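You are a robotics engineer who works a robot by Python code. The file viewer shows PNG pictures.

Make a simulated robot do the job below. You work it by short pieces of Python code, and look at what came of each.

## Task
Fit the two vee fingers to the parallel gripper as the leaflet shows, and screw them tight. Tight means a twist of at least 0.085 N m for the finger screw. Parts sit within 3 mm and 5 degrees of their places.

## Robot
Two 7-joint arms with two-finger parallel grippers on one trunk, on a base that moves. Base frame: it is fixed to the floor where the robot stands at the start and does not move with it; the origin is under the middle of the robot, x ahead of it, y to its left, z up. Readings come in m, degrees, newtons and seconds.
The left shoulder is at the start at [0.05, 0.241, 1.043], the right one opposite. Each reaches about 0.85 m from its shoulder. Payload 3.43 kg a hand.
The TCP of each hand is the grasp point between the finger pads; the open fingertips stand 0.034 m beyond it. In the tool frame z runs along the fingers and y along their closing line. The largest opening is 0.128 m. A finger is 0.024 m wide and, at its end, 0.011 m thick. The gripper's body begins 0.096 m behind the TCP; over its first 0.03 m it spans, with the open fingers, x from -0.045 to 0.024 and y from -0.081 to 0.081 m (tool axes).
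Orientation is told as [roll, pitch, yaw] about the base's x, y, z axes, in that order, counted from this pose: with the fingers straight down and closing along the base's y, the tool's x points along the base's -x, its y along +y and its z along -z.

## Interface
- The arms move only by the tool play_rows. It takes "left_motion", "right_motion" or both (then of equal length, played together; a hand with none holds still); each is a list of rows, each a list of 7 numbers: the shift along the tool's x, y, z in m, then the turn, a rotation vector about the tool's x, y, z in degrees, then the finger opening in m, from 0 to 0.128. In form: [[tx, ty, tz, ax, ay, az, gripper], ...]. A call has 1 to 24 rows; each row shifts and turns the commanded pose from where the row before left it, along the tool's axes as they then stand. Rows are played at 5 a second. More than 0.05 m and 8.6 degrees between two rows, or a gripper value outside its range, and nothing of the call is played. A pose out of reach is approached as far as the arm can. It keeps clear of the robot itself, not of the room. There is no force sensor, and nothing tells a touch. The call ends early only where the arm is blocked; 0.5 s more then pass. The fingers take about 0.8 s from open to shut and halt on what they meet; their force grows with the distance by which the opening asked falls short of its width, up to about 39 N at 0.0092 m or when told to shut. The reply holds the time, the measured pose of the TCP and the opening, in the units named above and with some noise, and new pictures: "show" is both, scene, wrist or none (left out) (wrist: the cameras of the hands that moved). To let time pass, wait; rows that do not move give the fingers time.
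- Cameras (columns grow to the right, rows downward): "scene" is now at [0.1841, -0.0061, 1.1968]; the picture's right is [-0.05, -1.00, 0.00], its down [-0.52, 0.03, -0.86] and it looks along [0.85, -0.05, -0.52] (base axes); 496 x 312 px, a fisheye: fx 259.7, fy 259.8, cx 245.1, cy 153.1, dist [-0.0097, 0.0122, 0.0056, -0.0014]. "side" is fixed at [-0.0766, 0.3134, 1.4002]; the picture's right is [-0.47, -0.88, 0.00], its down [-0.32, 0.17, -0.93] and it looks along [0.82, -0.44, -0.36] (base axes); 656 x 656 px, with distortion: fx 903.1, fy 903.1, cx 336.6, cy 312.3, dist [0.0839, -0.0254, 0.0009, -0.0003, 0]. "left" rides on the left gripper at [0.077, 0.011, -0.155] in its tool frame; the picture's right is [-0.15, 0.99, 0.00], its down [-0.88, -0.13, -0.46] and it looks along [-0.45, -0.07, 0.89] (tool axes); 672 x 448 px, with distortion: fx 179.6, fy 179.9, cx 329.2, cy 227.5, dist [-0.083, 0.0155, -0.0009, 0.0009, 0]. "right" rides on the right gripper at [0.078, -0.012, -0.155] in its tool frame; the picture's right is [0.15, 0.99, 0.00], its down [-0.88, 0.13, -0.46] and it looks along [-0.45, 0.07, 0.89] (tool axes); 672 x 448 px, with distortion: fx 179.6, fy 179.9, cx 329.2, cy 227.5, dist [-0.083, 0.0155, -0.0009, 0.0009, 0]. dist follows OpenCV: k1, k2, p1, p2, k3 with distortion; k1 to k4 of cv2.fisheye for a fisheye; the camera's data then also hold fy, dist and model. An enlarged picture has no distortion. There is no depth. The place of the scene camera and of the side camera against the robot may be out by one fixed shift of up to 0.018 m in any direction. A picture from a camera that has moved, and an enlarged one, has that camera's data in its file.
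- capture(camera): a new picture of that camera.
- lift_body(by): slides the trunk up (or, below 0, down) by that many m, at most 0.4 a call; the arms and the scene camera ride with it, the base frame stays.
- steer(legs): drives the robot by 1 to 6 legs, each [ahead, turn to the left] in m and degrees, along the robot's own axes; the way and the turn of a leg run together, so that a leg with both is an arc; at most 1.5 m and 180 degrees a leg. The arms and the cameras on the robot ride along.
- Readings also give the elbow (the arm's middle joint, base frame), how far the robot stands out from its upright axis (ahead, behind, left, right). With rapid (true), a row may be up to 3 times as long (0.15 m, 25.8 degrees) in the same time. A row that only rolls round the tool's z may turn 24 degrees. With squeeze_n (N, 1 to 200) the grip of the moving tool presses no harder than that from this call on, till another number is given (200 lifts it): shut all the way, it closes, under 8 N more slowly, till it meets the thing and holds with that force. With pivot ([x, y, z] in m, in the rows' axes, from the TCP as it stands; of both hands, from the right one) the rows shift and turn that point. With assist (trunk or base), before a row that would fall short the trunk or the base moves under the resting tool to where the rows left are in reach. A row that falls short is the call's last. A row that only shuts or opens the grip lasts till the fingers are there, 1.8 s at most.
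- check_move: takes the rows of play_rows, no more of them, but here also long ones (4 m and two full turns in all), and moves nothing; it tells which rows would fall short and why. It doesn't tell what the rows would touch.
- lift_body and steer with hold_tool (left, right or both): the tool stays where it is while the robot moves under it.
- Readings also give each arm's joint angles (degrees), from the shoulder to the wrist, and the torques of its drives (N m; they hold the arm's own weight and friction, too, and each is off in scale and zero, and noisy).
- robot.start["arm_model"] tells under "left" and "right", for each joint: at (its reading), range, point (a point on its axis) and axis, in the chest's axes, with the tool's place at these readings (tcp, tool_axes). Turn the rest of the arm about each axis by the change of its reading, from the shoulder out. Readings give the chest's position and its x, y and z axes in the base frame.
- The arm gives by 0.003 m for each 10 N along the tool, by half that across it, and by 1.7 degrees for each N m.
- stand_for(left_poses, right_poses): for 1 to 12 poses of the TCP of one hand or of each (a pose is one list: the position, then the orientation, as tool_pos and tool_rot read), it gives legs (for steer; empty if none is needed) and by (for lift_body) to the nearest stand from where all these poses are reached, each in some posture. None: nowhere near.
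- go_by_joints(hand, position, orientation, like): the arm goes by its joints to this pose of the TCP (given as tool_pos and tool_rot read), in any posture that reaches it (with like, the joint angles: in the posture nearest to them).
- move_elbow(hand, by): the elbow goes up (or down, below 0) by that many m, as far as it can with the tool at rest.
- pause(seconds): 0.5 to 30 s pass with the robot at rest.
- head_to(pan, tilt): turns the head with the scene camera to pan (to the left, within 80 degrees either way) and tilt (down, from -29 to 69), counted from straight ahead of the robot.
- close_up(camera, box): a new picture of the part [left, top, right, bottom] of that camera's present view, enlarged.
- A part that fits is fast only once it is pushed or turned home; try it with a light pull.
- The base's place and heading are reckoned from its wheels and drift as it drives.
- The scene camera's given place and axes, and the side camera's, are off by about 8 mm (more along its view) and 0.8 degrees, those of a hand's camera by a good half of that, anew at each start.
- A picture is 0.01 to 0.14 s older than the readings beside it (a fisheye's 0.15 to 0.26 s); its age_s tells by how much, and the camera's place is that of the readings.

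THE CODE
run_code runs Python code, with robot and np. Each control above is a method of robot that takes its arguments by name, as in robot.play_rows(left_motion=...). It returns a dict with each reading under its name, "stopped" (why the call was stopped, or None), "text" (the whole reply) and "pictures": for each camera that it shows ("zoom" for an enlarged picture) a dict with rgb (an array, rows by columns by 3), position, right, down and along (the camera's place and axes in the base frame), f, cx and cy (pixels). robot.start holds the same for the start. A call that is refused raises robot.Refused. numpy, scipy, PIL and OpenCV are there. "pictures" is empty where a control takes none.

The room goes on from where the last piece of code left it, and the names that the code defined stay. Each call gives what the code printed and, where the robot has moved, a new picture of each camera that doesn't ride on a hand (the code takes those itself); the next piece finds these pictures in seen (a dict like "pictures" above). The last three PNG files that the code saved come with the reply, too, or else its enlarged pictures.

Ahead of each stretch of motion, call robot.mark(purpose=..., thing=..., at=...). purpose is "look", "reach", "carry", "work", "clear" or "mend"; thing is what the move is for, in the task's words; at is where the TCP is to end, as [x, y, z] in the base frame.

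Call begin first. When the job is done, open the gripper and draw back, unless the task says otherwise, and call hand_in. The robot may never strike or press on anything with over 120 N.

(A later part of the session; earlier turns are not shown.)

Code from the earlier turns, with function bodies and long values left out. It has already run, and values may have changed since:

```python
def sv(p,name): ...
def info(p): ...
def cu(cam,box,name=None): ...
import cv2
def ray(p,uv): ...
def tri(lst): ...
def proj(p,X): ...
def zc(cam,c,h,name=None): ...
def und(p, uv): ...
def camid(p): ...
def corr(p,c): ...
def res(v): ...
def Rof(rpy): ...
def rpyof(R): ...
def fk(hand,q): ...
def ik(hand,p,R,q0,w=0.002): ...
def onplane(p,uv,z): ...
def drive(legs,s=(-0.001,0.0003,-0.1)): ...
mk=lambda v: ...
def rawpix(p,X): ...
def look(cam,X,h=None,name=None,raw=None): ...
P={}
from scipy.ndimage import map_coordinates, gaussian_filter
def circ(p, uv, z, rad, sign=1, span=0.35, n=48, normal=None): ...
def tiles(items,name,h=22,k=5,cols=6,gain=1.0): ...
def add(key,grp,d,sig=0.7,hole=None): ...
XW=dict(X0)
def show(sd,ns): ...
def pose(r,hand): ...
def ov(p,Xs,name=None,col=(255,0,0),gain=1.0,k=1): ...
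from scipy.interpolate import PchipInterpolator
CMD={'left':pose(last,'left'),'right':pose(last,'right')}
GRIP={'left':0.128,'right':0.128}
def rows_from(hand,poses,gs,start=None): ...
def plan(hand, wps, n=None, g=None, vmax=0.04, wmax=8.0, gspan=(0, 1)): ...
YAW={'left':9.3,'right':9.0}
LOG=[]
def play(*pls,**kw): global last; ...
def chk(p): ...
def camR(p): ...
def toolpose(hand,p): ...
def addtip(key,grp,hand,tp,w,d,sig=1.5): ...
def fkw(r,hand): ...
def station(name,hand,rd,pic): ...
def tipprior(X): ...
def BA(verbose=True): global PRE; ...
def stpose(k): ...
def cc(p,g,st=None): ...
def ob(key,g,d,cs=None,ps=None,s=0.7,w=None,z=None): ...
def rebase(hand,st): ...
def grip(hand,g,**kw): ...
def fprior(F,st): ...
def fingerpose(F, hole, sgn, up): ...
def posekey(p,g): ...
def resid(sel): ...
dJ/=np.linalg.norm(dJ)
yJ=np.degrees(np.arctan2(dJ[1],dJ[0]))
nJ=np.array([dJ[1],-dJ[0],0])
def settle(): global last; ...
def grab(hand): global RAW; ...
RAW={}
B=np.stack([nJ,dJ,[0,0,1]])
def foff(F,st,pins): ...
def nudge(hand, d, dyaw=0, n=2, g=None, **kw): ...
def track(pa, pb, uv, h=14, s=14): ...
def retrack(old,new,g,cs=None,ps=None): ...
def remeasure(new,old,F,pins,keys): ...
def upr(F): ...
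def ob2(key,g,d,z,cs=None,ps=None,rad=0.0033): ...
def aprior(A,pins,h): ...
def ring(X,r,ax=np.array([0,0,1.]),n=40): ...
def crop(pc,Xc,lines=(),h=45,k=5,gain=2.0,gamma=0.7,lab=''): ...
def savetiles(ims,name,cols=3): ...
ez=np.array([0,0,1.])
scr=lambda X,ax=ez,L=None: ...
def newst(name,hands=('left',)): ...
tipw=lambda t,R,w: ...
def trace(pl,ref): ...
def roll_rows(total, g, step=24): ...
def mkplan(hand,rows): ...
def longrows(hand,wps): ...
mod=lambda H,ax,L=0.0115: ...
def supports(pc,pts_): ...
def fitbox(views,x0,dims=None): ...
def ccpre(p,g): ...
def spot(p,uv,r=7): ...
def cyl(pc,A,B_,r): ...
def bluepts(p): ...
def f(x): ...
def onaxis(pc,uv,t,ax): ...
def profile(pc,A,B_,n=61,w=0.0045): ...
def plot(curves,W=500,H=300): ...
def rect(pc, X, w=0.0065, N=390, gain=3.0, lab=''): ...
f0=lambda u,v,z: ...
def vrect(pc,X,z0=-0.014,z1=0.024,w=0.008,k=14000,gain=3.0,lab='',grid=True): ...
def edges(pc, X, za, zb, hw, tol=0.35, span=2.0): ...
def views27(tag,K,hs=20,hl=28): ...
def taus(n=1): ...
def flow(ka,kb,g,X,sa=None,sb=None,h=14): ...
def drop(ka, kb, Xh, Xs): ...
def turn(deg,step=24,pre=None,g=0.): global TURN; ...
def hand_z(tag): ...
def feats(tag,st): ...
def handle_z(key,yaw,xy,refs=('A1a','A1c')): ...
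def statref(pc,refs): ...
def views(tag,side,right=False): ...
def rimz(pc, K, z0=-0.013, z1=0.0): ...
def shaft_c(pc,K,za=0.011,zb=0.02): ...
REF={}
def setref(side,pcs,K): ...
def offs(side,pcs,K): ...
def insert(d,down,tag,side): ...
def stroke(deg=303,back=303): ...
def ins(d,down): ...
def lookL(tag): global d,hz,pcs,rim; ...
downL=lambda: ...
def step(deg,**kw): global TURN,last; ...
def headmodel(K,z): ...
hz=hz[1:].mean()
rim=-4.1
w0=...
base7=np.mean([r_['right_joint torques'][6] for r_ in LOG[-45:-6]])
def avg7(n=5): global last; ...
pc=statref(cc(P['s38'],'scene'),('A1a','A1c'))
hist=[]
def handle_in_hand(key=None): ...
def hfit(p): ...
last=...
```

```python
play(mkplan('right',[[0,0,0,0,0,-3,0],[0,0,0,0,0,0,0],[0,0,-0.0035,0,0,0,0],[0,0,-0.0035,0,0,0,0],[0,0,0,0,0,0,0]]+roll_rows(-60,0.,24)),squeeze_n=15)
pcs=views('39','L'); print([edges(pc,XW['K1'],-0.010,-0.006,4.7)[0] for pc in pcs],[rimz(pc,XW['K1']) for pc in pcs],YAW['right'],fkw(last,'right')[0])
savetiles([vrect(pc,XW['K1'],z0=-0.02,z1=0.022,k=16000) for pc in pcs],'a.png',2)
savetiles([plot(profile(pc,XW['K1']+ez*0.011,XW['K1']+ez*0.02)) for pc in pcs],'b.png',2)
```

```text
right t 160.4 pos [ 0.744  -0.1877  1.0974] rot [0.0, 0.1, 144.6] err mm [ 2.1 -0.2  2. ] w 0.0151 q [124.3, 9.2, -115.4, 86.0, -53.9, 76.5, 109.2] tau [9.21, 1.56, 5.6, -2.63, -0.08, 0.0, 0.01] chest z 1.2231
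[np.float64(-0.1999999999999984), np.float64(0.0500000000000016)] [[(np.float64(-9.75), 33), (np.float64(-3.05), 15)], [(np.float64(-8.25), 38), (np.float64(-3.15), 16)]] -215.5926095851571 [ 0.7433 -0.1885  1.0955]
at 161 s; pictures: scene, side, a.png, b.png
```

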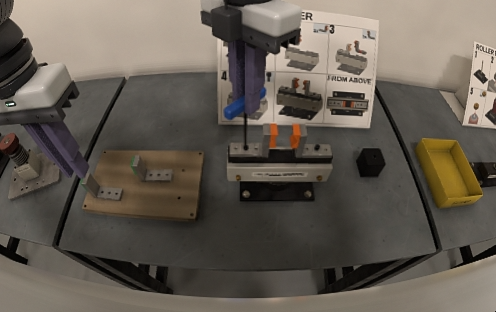

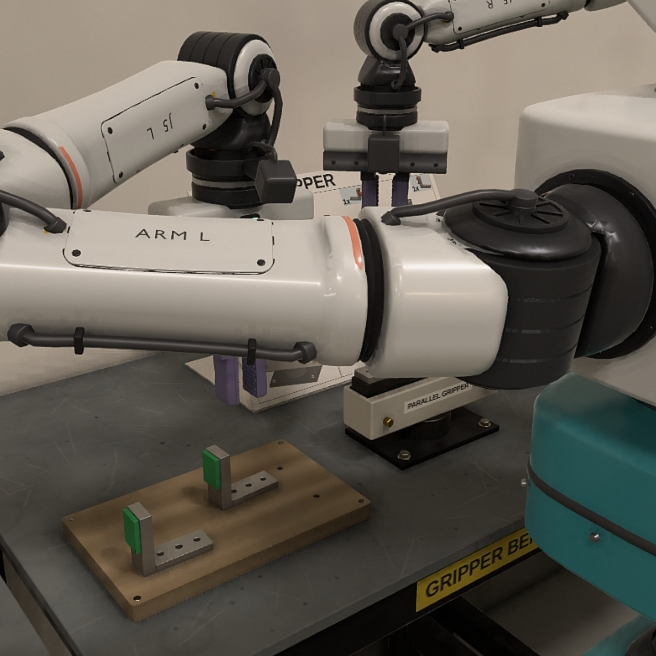

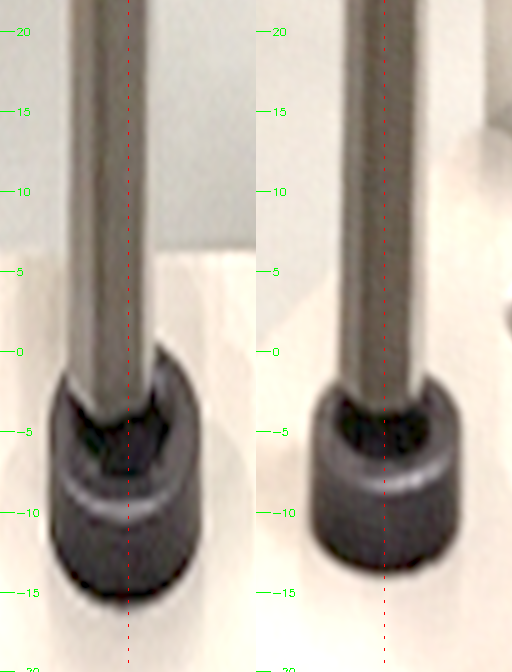

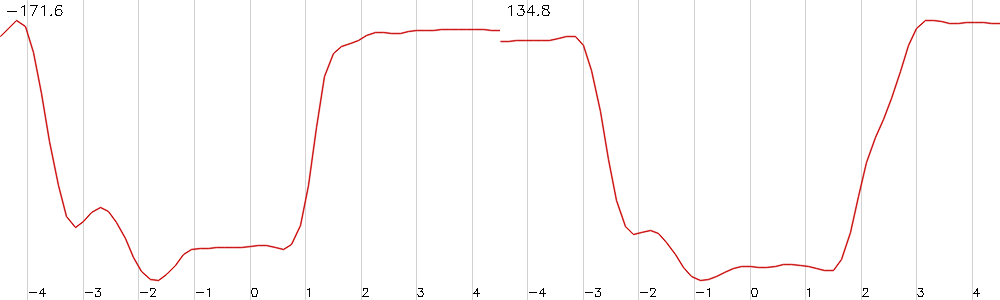

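```python
def dfrom(b,pcs,K):
    A=[]
    for pc in pcs:
        v=pc['position']-K; a=np.arctan2(v[1],v[0])+np.pi/2; A.append([np.cos(a),np.sin(a)])
    return np.r_[np.linalg.solve(A,b),0]/1000
d=dfrom([-0.75,0.0],pcs,XW['K1']); print(B@d*1000)
if ins(d,0.0074):
    step(22); step(18); avg7(4)
```

```text
[-0.5523  0.7501  0.    ]
right t 161.7 pos [ 0.7429 -0.1884  1.0926] rot [-0.3, 0.3, 144.5] err mm [ 0.3 -0.3  4.6] w 0.0151 q [124.0, 9.2, -115.7, 86.3, -54.3, 75.9, 109.4] tau [6.82, 1.37, 3.95, -2.27, 0.02, -0.21, -0.05] chest z 1.2233
  went down 3.8 of 7.4
at 162 s; pictures: scene, side
```

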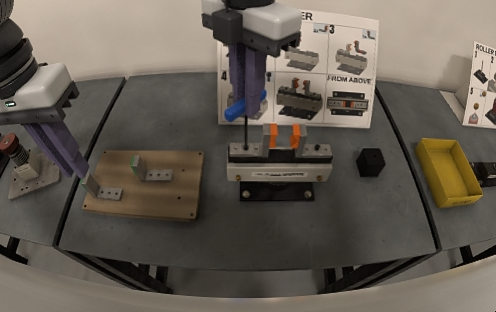

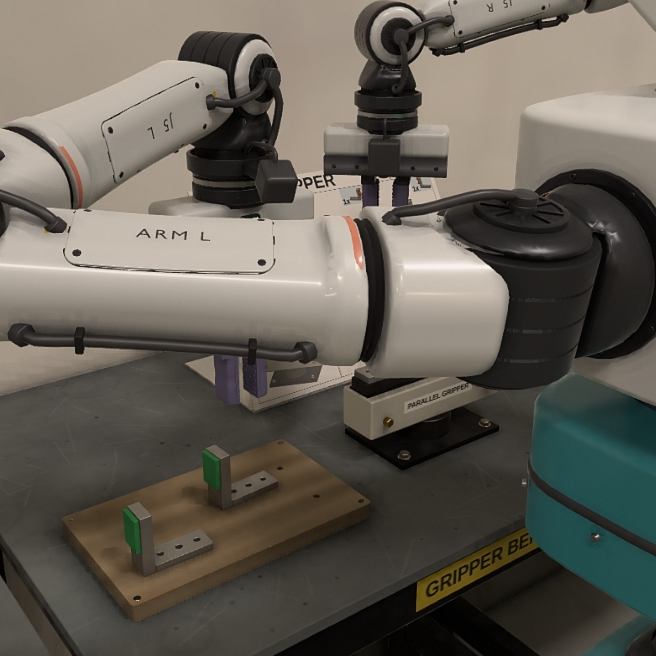

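```python
Kt=XW['K1']-ez*0.0045
def hexov(im,az,R_=2.9,w=6.5,col=(0,255,0)):
    N=im.shape[0]; a=np.radians(az-yJ+90+np.arange(7)*60)   # angle from +u, anticlockwise
    pts_=np.c_[N/2-np.sin(a)*R_/w*N/2,N/2-np.cos(a)*R_/w*N/2]; im=im.copy()
    for q in pts_[:6]: cv2.circle(im,tuple(np.round(q).astype(int)),4,col,1)
    return im
kv=YAW['right']+210
ims=[hexov(rect(pc,Kt-ez*0.0003,gain=4),kv) for pc in pcs]
pcs=views('40','L'); print(fkw(last,'right')[0],last['right_joint torques'])
savetiles(ims,'a.png',2); savetiles([vrect(pc,XW['K1'],z0=-0.02,z1=0.012,k=20000) for pc in pcs],'b.png',2)
```

```text
[ 0.7441 -0.1879  1.0916] [7.25, 1.4, 3.99, -1.92, 0.01, -0.25, 0.02]
at 162 s; pictures: scene, side, a.png, b.png
```

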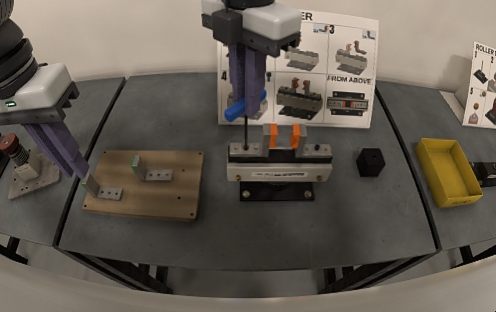

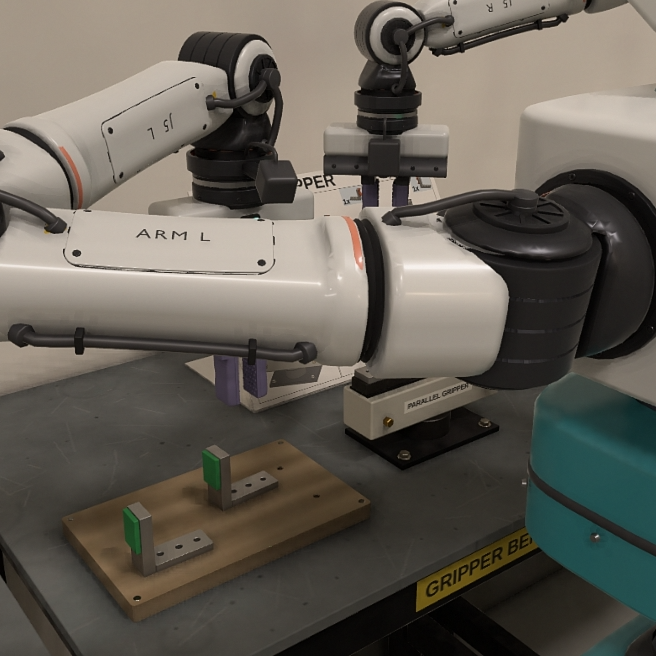

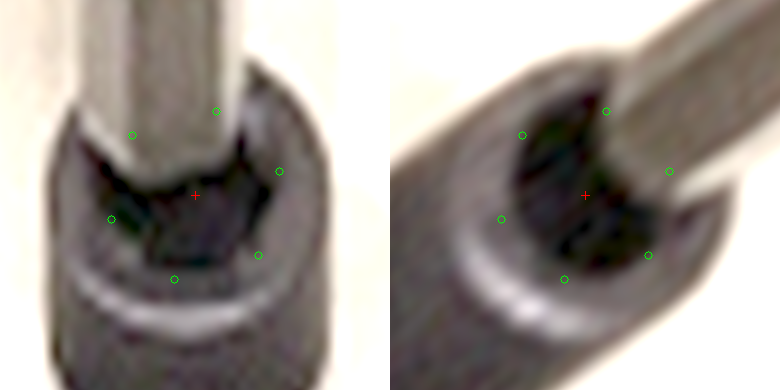

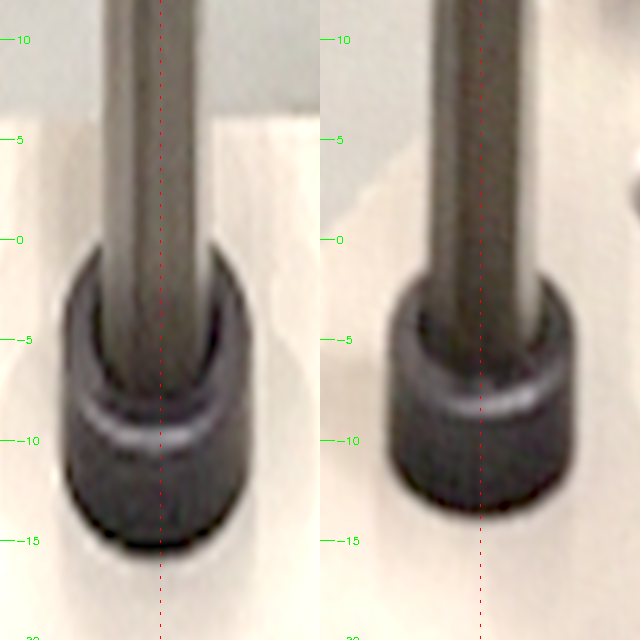

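```python
ims=[]
for tag,yaw,sk in(('26',8.4,0),('31',53.4,-0.67),('33',53.4,-1.5),('34',53.4,-2.33),('35',53.4,-3.17),('37',-11.6,-4.05),('39',-215.6,-4.5)):
    pc=statref(cc(P['s'+tag],'scene'),('A1a','A1c'))
    ims.append(hexov(rect(pc,XW['K1']+ez*(sk/1000-0.0003)+dJ*0.0002,gain=4,lab=tag),yaw+210))
savetiles(ims,'a.png',4)
ims=[]
for tag,yaw,sk in(('26',8.4,0),('31',53.4,-0.67),('33',53.4,-1.5),('34',53.4,-2.33),('35',53.4,-3.17),('37',-11.6,-4.05),('39',-215.6,-4.5)):
    pc=statref(cc(P['l'+tag],'left','L26'),('A1a','A1c'))
    ims.append(hexov(rect(pc,XW['K1']+ez*(sk/1000-0.0003)+dJ*0.0002,gain=4,lab=tag),yaw+210))
savetiles(ims,'b.png',4)
```

```text
at 162 s; pictures: a.png, b.png
```

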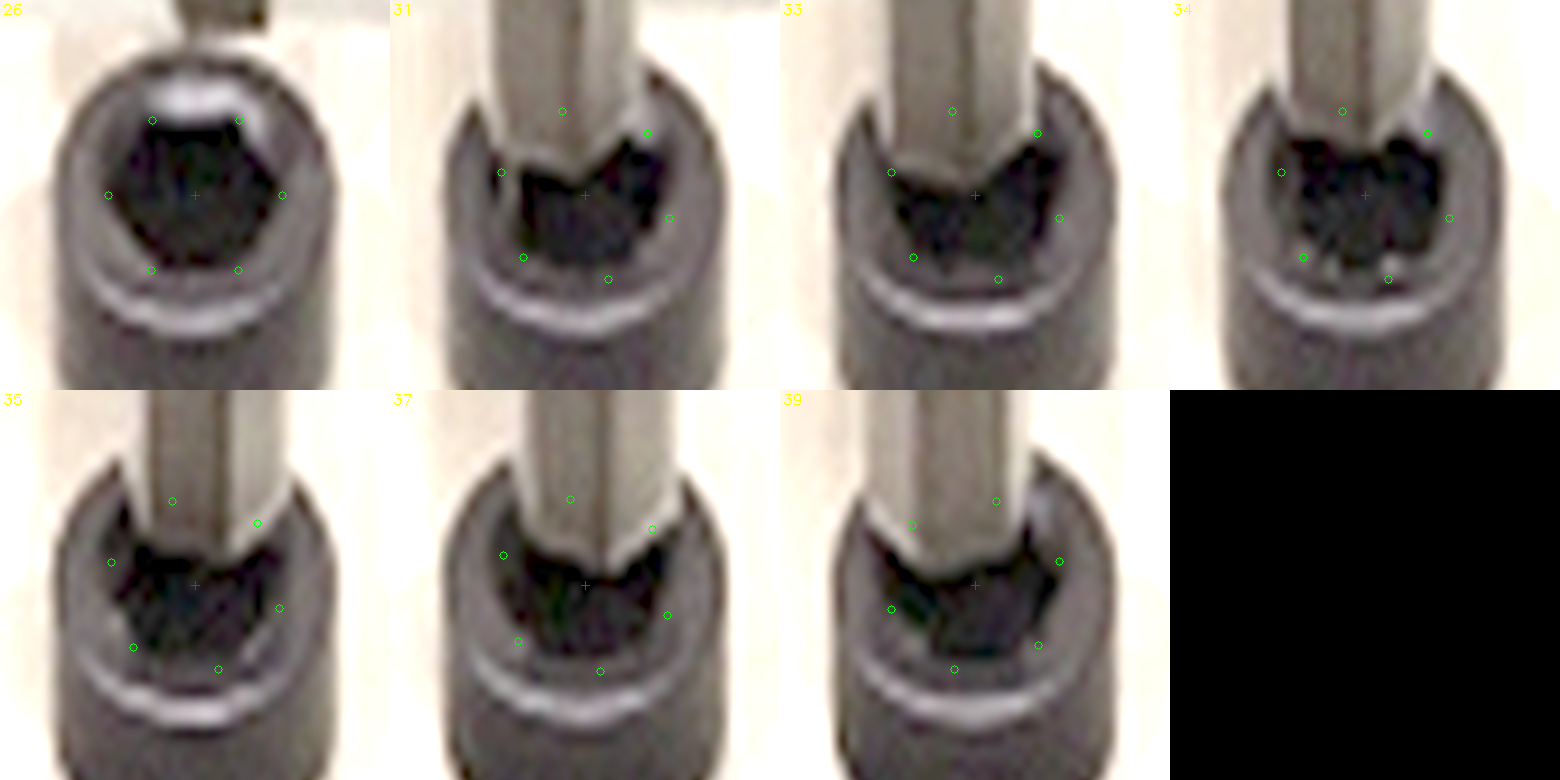

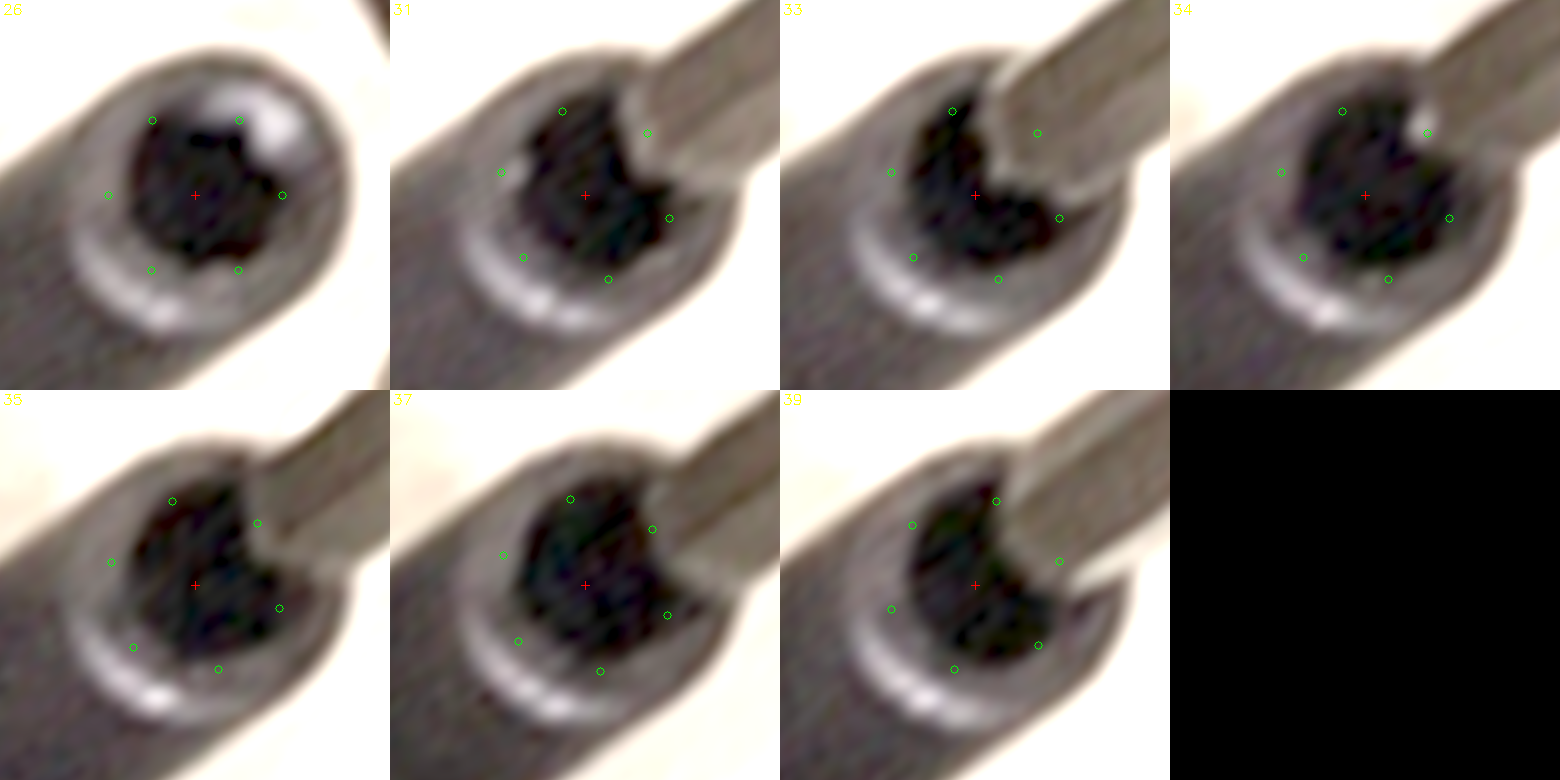

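```python
z0=fkw(last,'right')[0][2]
play(mkplan('right',[[0,0,0,0,0,-6,0]]*3)); print(z0,fkw(last,'right')[0][2])
if z0-fkw(last,'right')[0][2]<0.0018: settle(); print(fkw(last,'right')[0][2],last['right_joint torques'])
```

```text
right t 163.2 pos [ 0.7437 -0.187   1.0903] rot [-0.1, 0.4, 162.7] err mm [1.1 1.1 2.3] w 0.0151 q [121.8, 10.1, -113.0, 86.6, -57.2, 77.5, 92.9] tau [7.82, 1.99, 5.28, -2.15, -0.07, -0.08, -0.04] chest z 1.2232
1.0915652242315024 1.0891317743447249
at 163 s; pictures: scene, side
```

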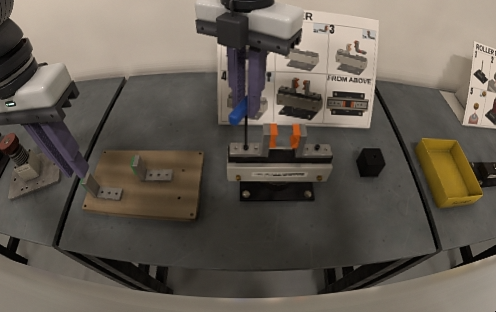

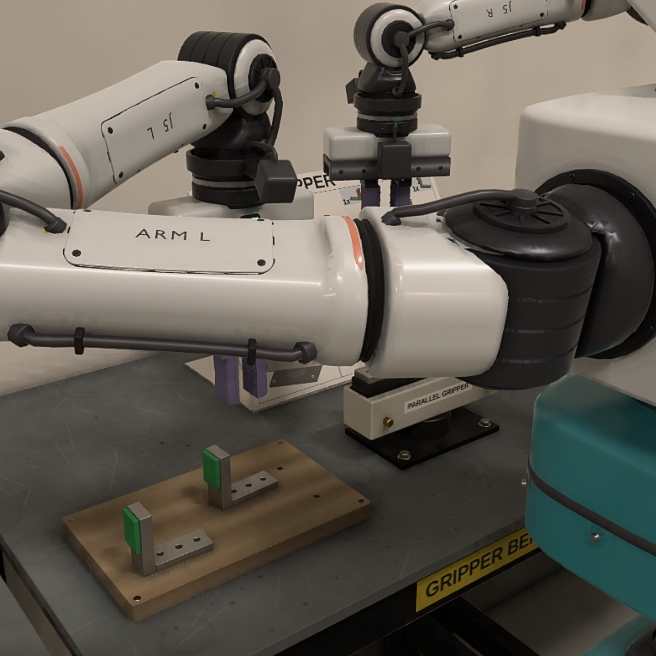

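```python
step(11); step(10); avg7(2); step(15); step(15); avg7(4)
```

```text
yaw cmd -208.6 read 151.8 q7 103.1 tau [0.02, -0.11, 0.02] w 0.0151 
yaw cmd -218.6 read 142.3 q7 111.9 tau [0.2, -0.05, 0.14] w 0.0151 
[0.09, 0.06] mean over zero 0.085 [-0.1, 0.1, 141.8] 0.0151
yaw cmd -233.6 read 127.2 q7 125.1 tau [0.25, -0.2, 0.2] w 0.0151 
yaw cmd -248.6 read 112.4 q7 138.5 tau [0.23, -0.1, 0.26] w 0.0152 
[0.15, 0.1, 0.12, 0.11] mean over zero 0.130 [-0.1, -0.2, 112.0] 0.0152
at 168 s; pictures: scene, side
```

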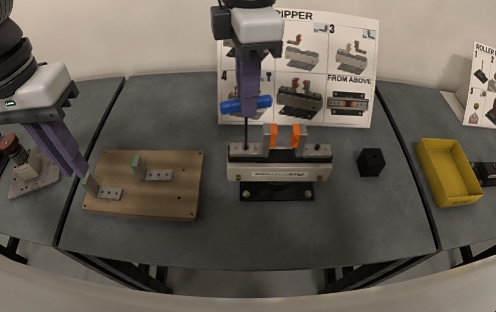

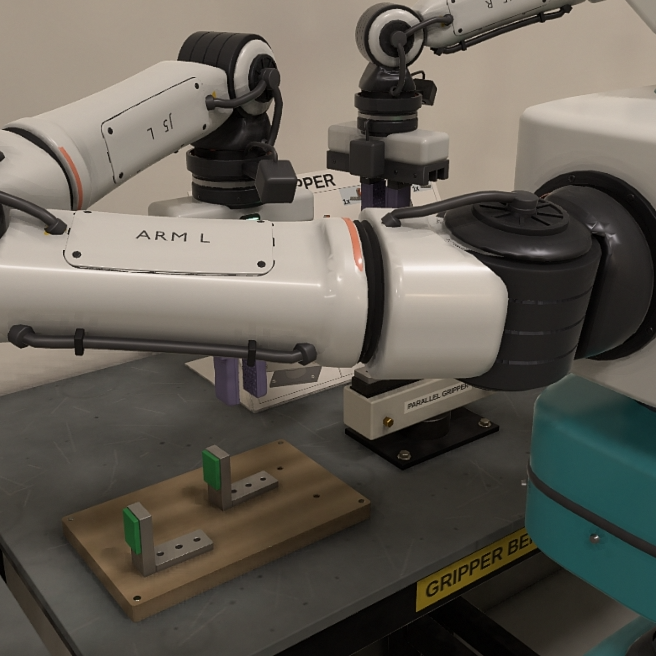

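```python
robot.mark(purpose='clear',thing='left finger screw',at=[float(x) for x in CMD['right'][0]+[0,0,0.012]])
play(mkplan('right',[[0,0,0,0,0,-12,0],[0,0,0,0,0,0,0],[0,0,-0.004,0,0,0,0],[0,0,-0.008,0,0,0,0]]),squeeze_n=200)
p0=CMD['right'][0]; y0=YAW['right']; yI=35.
# the key's tip stood on the left screw's axis with the commanded TCP here, so shift by the step between the screws
hov=p0+(XW['hR']-XW['hL'])*[1,1,0]; hov[2]=p0[2]-0.012+0.0012+0.0047+0.0033+0.005
print(p0,hov,y0)
f0=lambda u,v,z: hov+nJ*u+dJ*v+[0,0,z]
robot.mark(purpose='carry',thing='hex key',at=[float(x) for x in hov])
wps=[(f0(-0.03,0.128,0.008),y0+45),(f0(-0.042,0.068,0.010),y0+135),(f0(-0.03,0.008,0.008),yI-45),(hov,yI)]
def plan_rapid(hand,wps,N):
    p0,R0=CMD[hand]; W=np.array([np.r_[p0,rpyof(R0)[:2],YAW[hand]]]+[np.r_[p,rpyof(R0)[:2],y] for p,y in wps]); s=np.abs(W[:,5]-W[0,5]); f=PchipInterpolator(s,W)
    t=(np.arange(N)+0.5)/N; v=np.minimum(1,np.minimum(t,1-t)*N/2.0+0.1); Q=f(np.cumsum(v)/v.sum()*s[-1]); poses=[(q[:3],Rof(q[3:])) for q in Q]
    return dict(hand=hand,rows=rows_from(hand,poses,[GRIP[hand]]*N),end=poses[-1],yaw=Q[-1,5],g=GRIP[hand])
pl=plan_rapid('right',wps,17); A=np.array(pl['rows']); print(np.linalg.norm(A[:,:3],axis=1).max(),np.linalg.norm(A[:,3:6],axis=1).max()); trace(pl,hov); print(chk(pl))
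print(robot.check_move(right_motion=pl['rows']+[[0,0,0.009,0,0,0,0],[0,0,0,0,0,110,0],[0,0,0,0,0,110,0],[0,0,0,0,0,95,0]])['text'])
```

```text
right t 169.5 pos [ 0.744  -0.1884  1.1003] rot [-0.1, -0.1, 123.4] err mm [ 1.4 -0.3  0.3] w 0.0148 q [127.1, 8.2, -118.5, 85.7, -50.1, 74.9, 128.1] tau [8.53, 1.84, 5.27, -3.12, 0.05, 0.07, -0.04] chest z 1.2222
[ 0.7426 -0.1881  1.1   ] [ 0.7625 -0.3228  1.1022] -236.59260958515705
0.01428618167596433 17.635883739295945
[ -5. 136.  -0.] 130 [-18. 134.   4.] 145 [-28. 130.   7.] 162 [-32. 123.   8.] 180 [-34. 113.   9.] -163 [-37. 100.  10.] -145 [-39.  86.  10.] -127 [-41.  73.  10.] -110 [-43.  61.  10.] -92 [-43.  48.  10.] -74 [-41.  33.  10.] -57 [-38.  21.   9.] -39 [-34.  11.   8.] -21 [-28.   7.   8.] -4 [-17.   3.   5.] 14 [-5.  1.  1.] 29 [0. 0. 0.] 35 
every row is in reach
every row is in reach
at 170 s; pictures: scene, side
```

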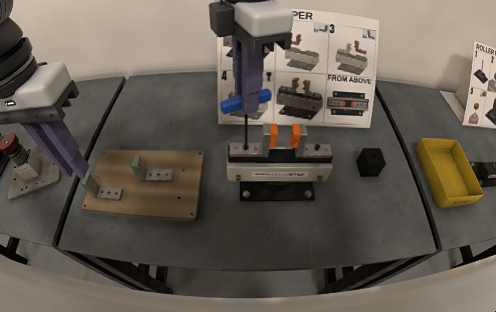

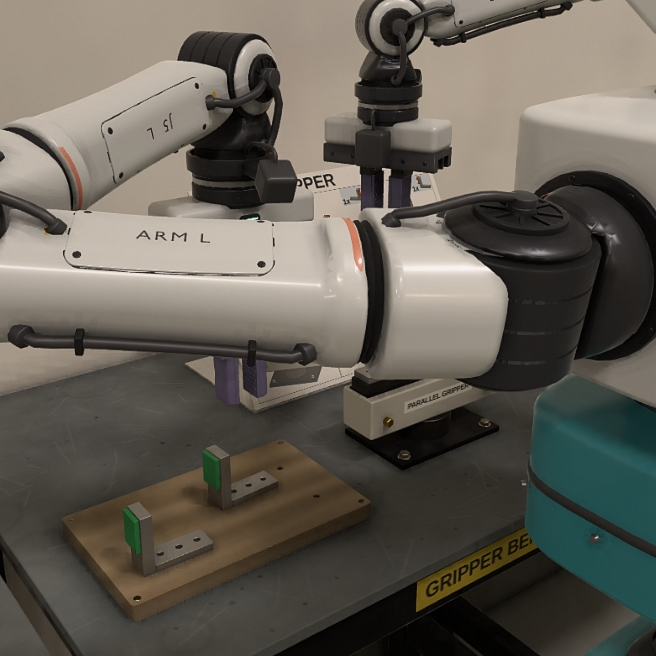

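```python
play(pl,rapid=True)
XW['K2']=np.r_[XW['hR'][:2],XW['A2b'][2]+0.0102]
pcs=views('41','R',right=True); K=XW['K2']
print([rimz(pc,K) for pc in pcs],fkw(last,'right')[0],edges(pcs[0],K,-0.005,-0.001,4.7))
savetiles([vrect(pc,K,k=20000) for pc in pcs],'a.png',2)
savetiles([plot(profile(pc,K+ez*0.011,K+ez*0.02)) for pc in pcs],'b.png',2)
savetiles([hexov(rect(pcs[0],K-ez*0.0003,gain=4),YAW['right']+210)],'c.png',1)
```

```text
right t 173.3 pos [ 0.7648 -0.3244  1.1021] rot [-0.1, -0.2, 35.2] err mm [ 2.3 -1.6 -0.1] w 0.0148 q [104.7, 36.3, -88.3, 99.0, -76.6, 98.3, -142.3] tau [9.0, -0.96, 6.96, -0.98, -0.06, 0.03, 0.01] chest z 1.2242
[[(np.float64(-4.65), 35)], [(np.float64(-10.15), 20), (np.float64(-2.45), 28)]] [ 0.7653 -0.3244  1.1031] (np.float64(0.15000000000000213), np.float64(4.699999999999999), np.float64(164.68846176624234))
at 174 s; pictures: scene, side, a.png, b.png, c.png
```

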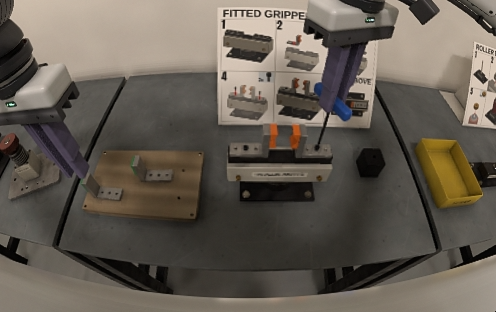

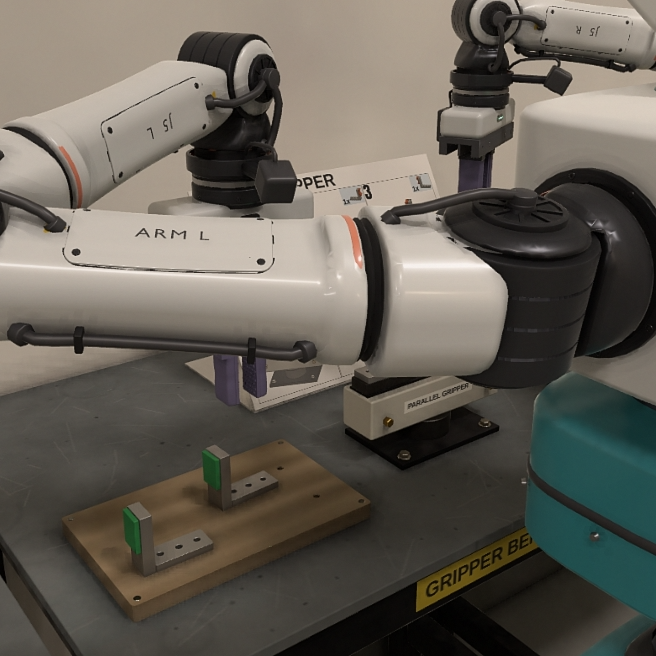

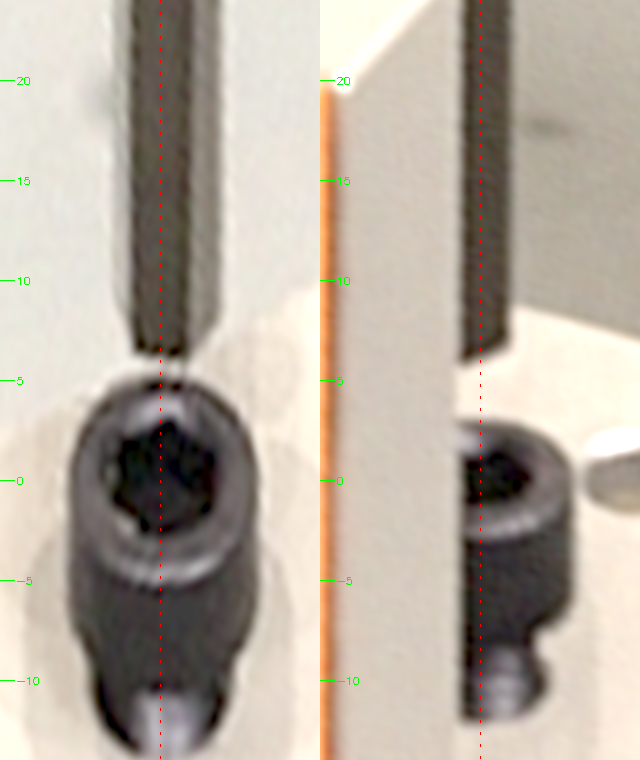

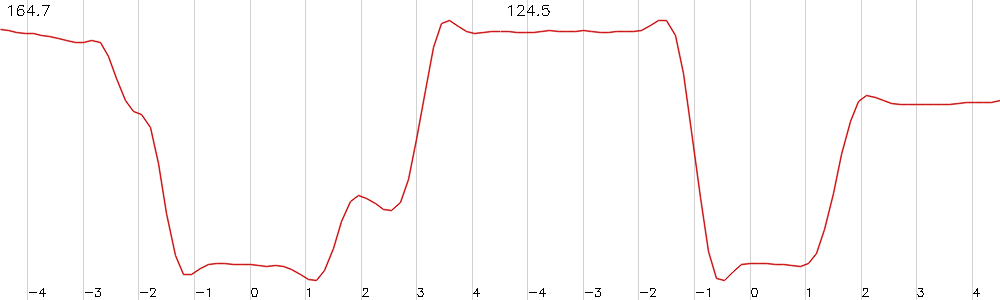

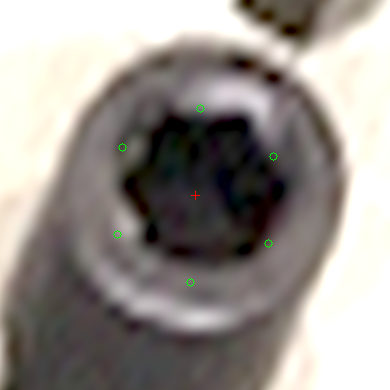

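```python
d=dfrom([0.2,-0.93],pcs,K); print(B@d*1000)
robot.mark(purpose='work',thing='right finger screw',at=[float(x) for x in CMD['right'][0]-d-[0,0,0.011]])
p,R=CMD['right']; z0=fkw(last,'right')[0][2]; poses=[(p-d*a-ez*z,R) for a,z in((0.7,0.0015),(1,0.004),(1,0.0075),(1,0.0109))]
play(dict(hand='right',rows=rows_from('right',poses,[0.]*4),end=poses[-1],yaw=YAW['right'],g=0.)); print('down',z0-fkw(last,'right')[0][2])
pcs=views('42','R'); print('down',z0-fkw(last,'right')[0][2],[rimz(pc,K) for pc in pcs],handle_z('s42',YAW['right'],K[:2],('A2a','A2c')),handle_z('s41',YAW['right'],(K+d)[:2],('A2a','A2c')))
savetiles([vrect(pc,K,k=20000) for pc in pcs],'a.png',2)
savetiles([plot(profile(pc,K+ez*0.011,K+ez*0.02)) for pc in pcs],'b.png',2)
```

```text
[ 1.4553 -0.8579  0.    ]
right t 174.8 pos [ 0.7627 -0.3225  1.0938] rot [-0.2, -0.3, 35.1] err mm [ 1.8 -0.4  2.5] w 0.0148 q [103.8, 36.4, -88.7, 100.1, -77.6, 97.4, -141.5] tau [7.27, -0.47, 5.3, -0.96, 0.01, -0.3, -0.04] chest z 1.224
down 0.009470995287230721
down 0.008969731693963423 [[(np.float64(-4.65), 35), (np.float64(-3.15), 8)], [(np.float64(-10.25), 21), (np.float64(-2.5), 27)]] [1069.83 1069.95 1069.99 1069.93 1070.1 ] [1079.26 1079.4  1079.52 1079.5  1079.69]
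at 175 s; pictures: scene, side, a.png, b.png
```

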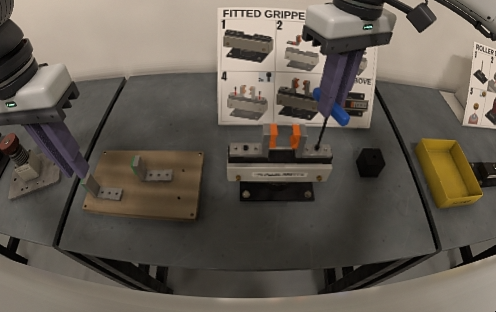

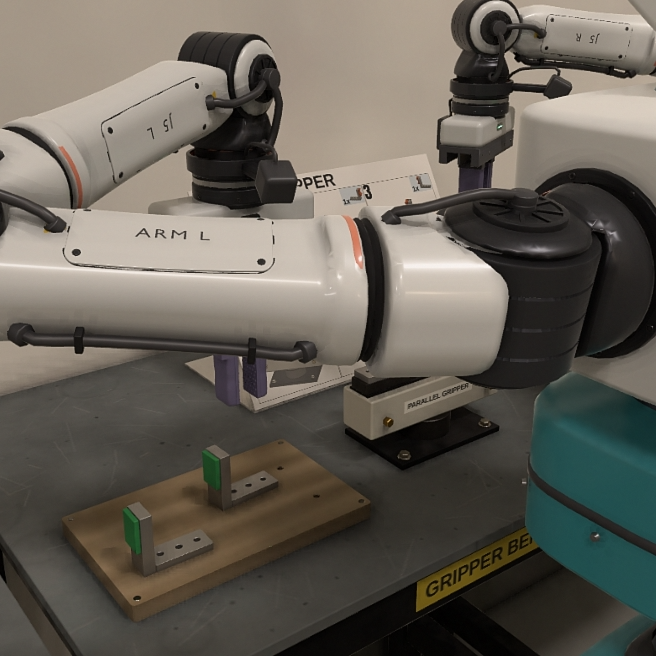

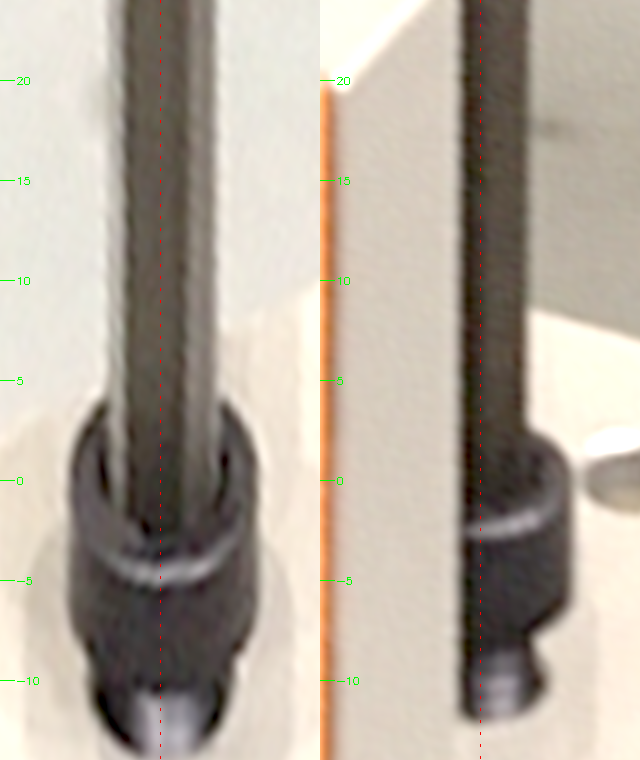

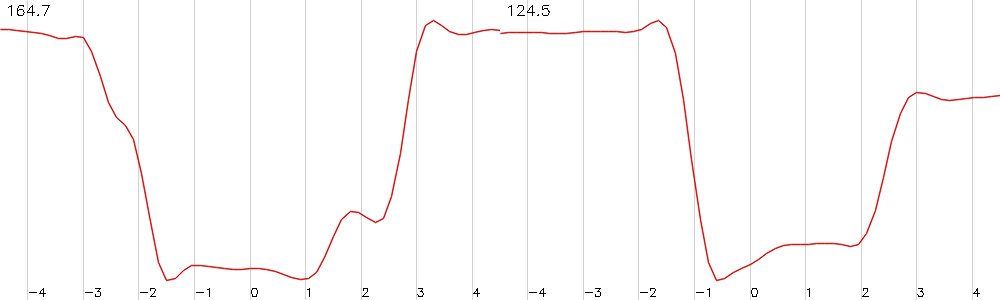

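```python
setref('R',pcs,K); HZ0=1069.97
def offsR(pcs):
    b=[]
    for i,(pc,(x0,v0,ph)) in enumerate(zip(pcs,REF['R'])):
        xs,v,_=shaft_c(pc,K); m=(np.abs(x0)<3.8) if i==0 else (x0>1.5)&(x0<3.4)
        d0=np.gradient(gaussian_filter(v0,2))*m; d1=np.gradient(gaussian_filter(v,2))
        sh=np.arange(-2.2,3.0,0.02); b.append(sh[np.argmax([(np.interp(x0+s,xs,d1)*d0).sum() for s in sh])])
    b=np.array(b)+[-0.05,-0.08]
    return dfrom(b,pcs,K),b.round(2)
def lookR(tag):
    global d,pcs,hz,rim
    pcs=views(tag,'R'); d,b=offsR(pcs); hz=handle_z('s'+tag,YAW['right'],(K+d)[:2],('A2a','A2c'))[1:].mean()
    rims=[max([x for x in rimz(pc,K) if x[0]>lo],key=lambda x:x[1])[0] for pc,lo in zip(pcs,(-12,-8.5))]
    rim=(rims[0]+4.65+rims[1]+2.48)/2
    print('off',B@d*1000,b,'rims',rims,'sunk',rim,'handle',hz); savetiles([vrect(pc,K,k=20000) for pc in pcs],'a.png',2)
downR=lambda: (hz-(HZ0+rim)+1.1)/1000
c=chk(mkplan('right',roll_rows(310,0.,22))); print(c)
if c.startswith('every') and stroke(310,310): lookR('43')
```

```text
every row is in reach
right t 178.9 pos [ 0.7634 -0.322   1.092 ] rot [-0.3, 0.1, 84.9] err mm [2.5 0.1 0.7] w 0.0148 q [125.8, 32.1, -117.5, 100.0, -61.7, 79.4, 162.1] tau [7.76, -1.07, 5.4, -1.98, 0.31, -0.4, 0.04] chest z 1.2222
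  end of stroke tau7 0.04 fk z 1.0925
right t 182.8 pos [ 0.7631 -0.3222  1.0987] rot [-0.1, -0.2, 35.1] err mm [ 2.2 -0.1  0.4] w 0.0148 q [104.1, 36.3, -87.7, 99.7, -77.1, 98.5, -141.4] tau [8.74, -0.07, 6.82, -0.84, -0.02, -0.04, -0.02] chest z 1.221
off [-0.2564 -0.2041  0.    ] [0.29 0.32] rims [np.float64(-5.4), np.float64(-3.3)] sunk -0.7849999999999999 handle 1074.845
at 183 s; pictures: scene, side, a.png
```

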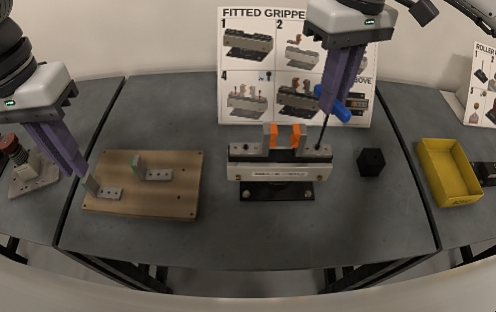

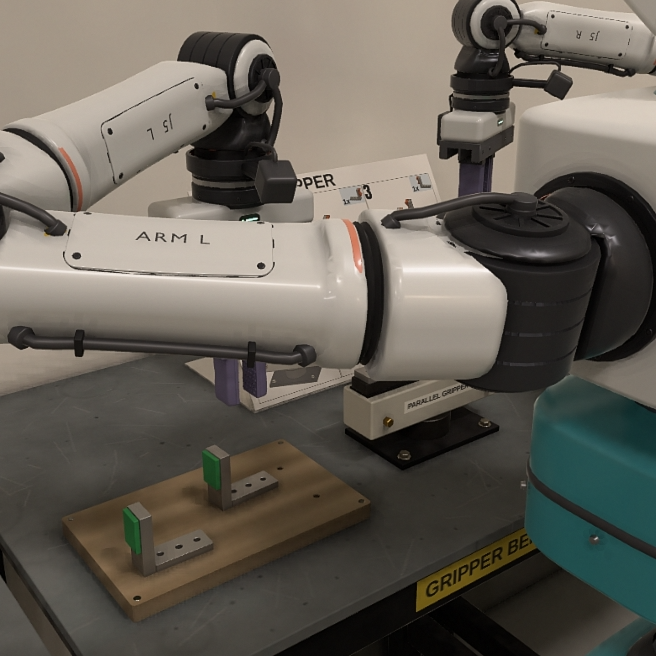

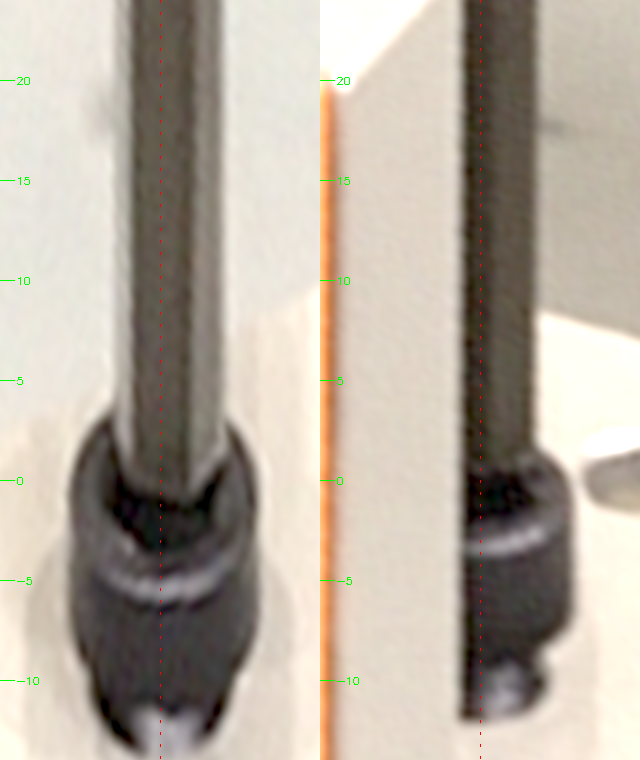

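```python
def cycles(tags):
    for tag in tags:
        r0=rim
        if np.linalg.norm(d)>0.0018: print('offset large'); return
        if not chk(mkplan('right',[[0,0,downR(),0,0,0,0]]+roll_rows(310,0.,22))).startswith('every'): print('reach'); return
        if not ins(d,downR()): print('not in'); return
        if not stroke(310,310): return
        lookR(tag)
        if abs(rim-r0+0.83)>0.3: print('screw did not follow'); return
cycles(['44','45'])
```

```text
right t 184.1 pos [ 0.7624 -0.3224  1.0939] rot [-0.1, -0.2, 35.2] err mm [ 1.3 -0.5  2.4] w 0.0148 q [103.5, 36.5, -87.9, 100.1, -77.8, 97.9, -141.4] tau [8.06, -0.83, 6.35, -1.07, 0.15, 0.03, -0.04] chest z 1.221
  went down 5.6 of 6.8
right t 187.8 pos [ 0.7635 -0.3239  1.0923] rot [-0.2, 0.1, 85.1] err mm [ 2.4 -2.   0.8] w 0.0148 q [124.8, 32.7, -116.2, 100.1, -62.6, 80.2, 162.3] tau [8.25, -1.3, 5.84, -2.41, 0.15, 0.07, 0.01] chest z 1.2226
  end of stroke tau7 0.01 fk z 1.0923
right t 191.6 pos [ 0.7627 -0.3217  1.0994] rot [-0.1, -0.1, 35.2] err mm [1.6 0.2 0.9] w 0.0148 q [102.5, 36.2, -86.0, 99.5, -78.1, 99.4, -141.5] tau [8.52, -0.14, 7.08, -1.05, 0.04, -0.05, -0.01] chest z 1.2231
off [0.2892 0.3644 0.    ] [-0.45 -0.42] rims [np.float64(-6.25), np.float64(-4.15)] sunk -1.635 handle 1075.2424999999998
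right t 192.8 pos [ 0.7628 -0.3235  1.0939] rot [-0.2, -0.2, 35.1] err mm [ 1.9 -1.2  3.4] w 0.0148 q [102.5, 36.5, -87.3, 100.4, -78.5, 98.1, -141.1] tau [7.46, -0.23, 5.77, -0.88, 0.09, -0.24, -0.04] chest z 1.2254
  went down 5.5 of 8.0
right t 196.4 pos [ 0.7624 -0.322   1.0926] rot [-0.2, 0.1, 85.2] err mm [1.5 0.3 2.1] w 0.0148 q [122.6, 33.4, -113.5, 100.1, -64.4, 81.8, 163.3] tau [7.91, -1.64, 5.85, -1.61, 0.3, 0.34, -0.01] chest z 1.2233
  end of stroke tau7 -0.01 fk z 1.0915
right t 200.2 pos [ 0.7625 -0.3222  1.0972] rot [0.1, -0.2, 35.3] err mm [ 1.6  0.1 -0.3] w 0.0148 q [102.1, 36.5, -85.9, 99.9, -78.3, 99.2, -141.5] tau [8.69, -0.03, 7.03, -0.64, -0.05, 0.08, -0.02] chest z 1.225
off [-0.404   0.1884  0.    ] [-0.01  0.28] rims [np.float64(-7.15), np.float64(-4.95)] sunk -2.4850000000000003 handle 1074.0275
at 201 s; pictures: scene, side, a.png
```

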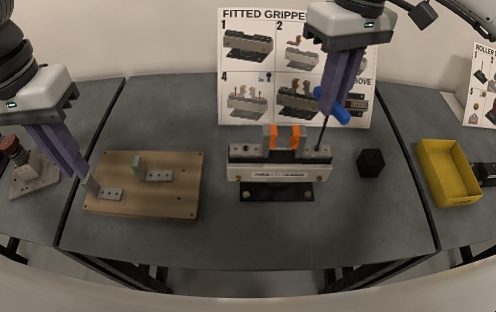

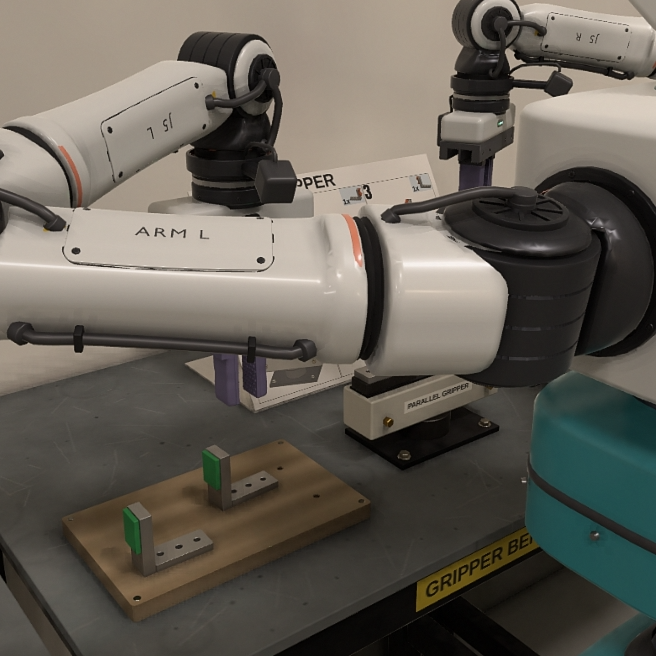

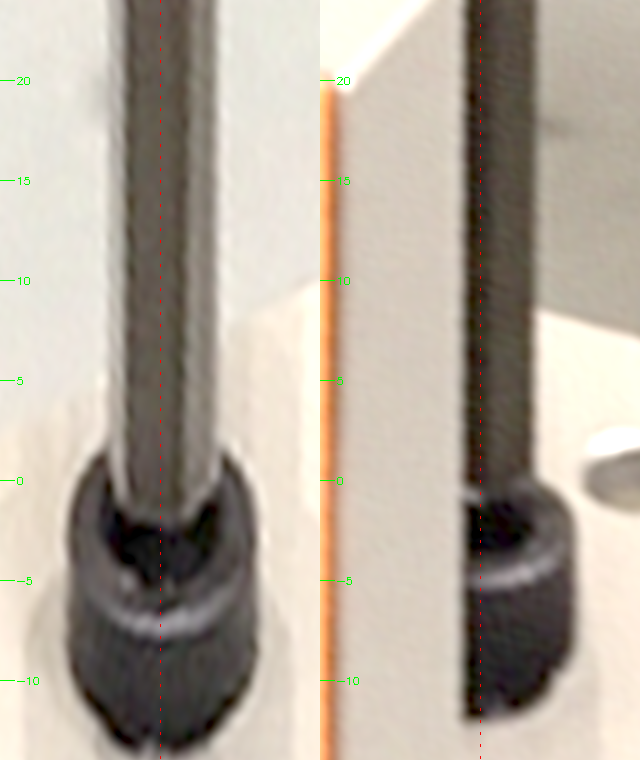

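```python
cycles(['46','47'])
```

```text
right t 201.5 pos [ 0.7633 -0.3236  1.0918] rot [-0.1, -0.2, 35.0] err mm [ 2.  -1.2  1.9] w 0.0148 q [101.5, 36.6, -86.2, 100.2, -79.0, 98.6, -141.2] tau [8.05, -0.11, 6.38, -0.81, -0.05, -0.23, -0.03] chest z 1.2251
  went down 5.9 of 7.6
right t 205.0 pos [ 0.7616 -0.3219  1.0901] rot [-0.3, 0.1, 85.3] err mm [0.3 0.5 0.2] w 0.0148 q [121.6, 33.8, -112.0, 100.2, -65.3, 82.8, 163.7] tau [8.55, -1.46, 6.03, -2.06, 0.11, -0.03, 0.01] chest z 1.2215
  end of stroke tau7 0.01 fk z 1.0904
right t 208.7 pos [ 0.7633 -0.3224  1.0972] rot [0.0, -0.1, 35.3] err mm [2.  0.  0.3] w 0.0148 q [101.2, 36.2, -84.5, 99.7, -79.0, 100.3, -141.3] tau [8.68, -0.89, 6.77, -0.67, -0.07, 0.09, 0.01] chest z 1.2228
off [-0.3572 -0.7715  0.    ] [0.85 0.66] rims [np.float64(-7.95), np.float64(-5.85)] sunk -3.334999999999999 handle 1073.9325
right t 209.9 pos [ 0.7622 -0.3212  1.091 ] rot [-0.1, -0.1, 35.2] err mm [0.6 0.4 2.5] w 0.0148 q [100.5, 36.2, -84.9, 100.1, -79.7, 99.7, -140.9] tau [7.37, -0.96, 5.44, -0.99, -0.12, -0.26, -0.03] chest z 1.2228
  went down 6.8 of 8.4
right t 213.7 pos [ 0.7632 -0.3211  1.0899] rot [-0.2, 0.0, 85.0] err mm [1.6 0.5 1.4] w 0.0148 q [119.4, 34.4, -109.6, 100.2, -66.9, 84.1, 164.5] tau [7.76, -1.47, 5.86, -1.5, 0.13, -0.39, 0.01] chest z 1.2226
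  end of stroke tau7 0.01 fk z 1.089
right t 217.5 pos [ 0.7643 -0.3216  1.0957] rot [-0.1, -0.2, 35.2] err mm [2.7 0.  0.2] w 0.0148 q [101.0, 36.2, -84.6, 99.8, -79.3, 100.0, -141.1] tau [8.77, 0.15, 6.98, -0.76, 0.05, -0.06, 0.01] chest z 1.223
off [0.5034 1.4281 0.    ] [-1.51 -1.08] rims [np.float64(-8.85), np.float64(-6.65)] sunk -4.185 handle 1072.0775
at 218 s; pictures: scene, side, a.png
```

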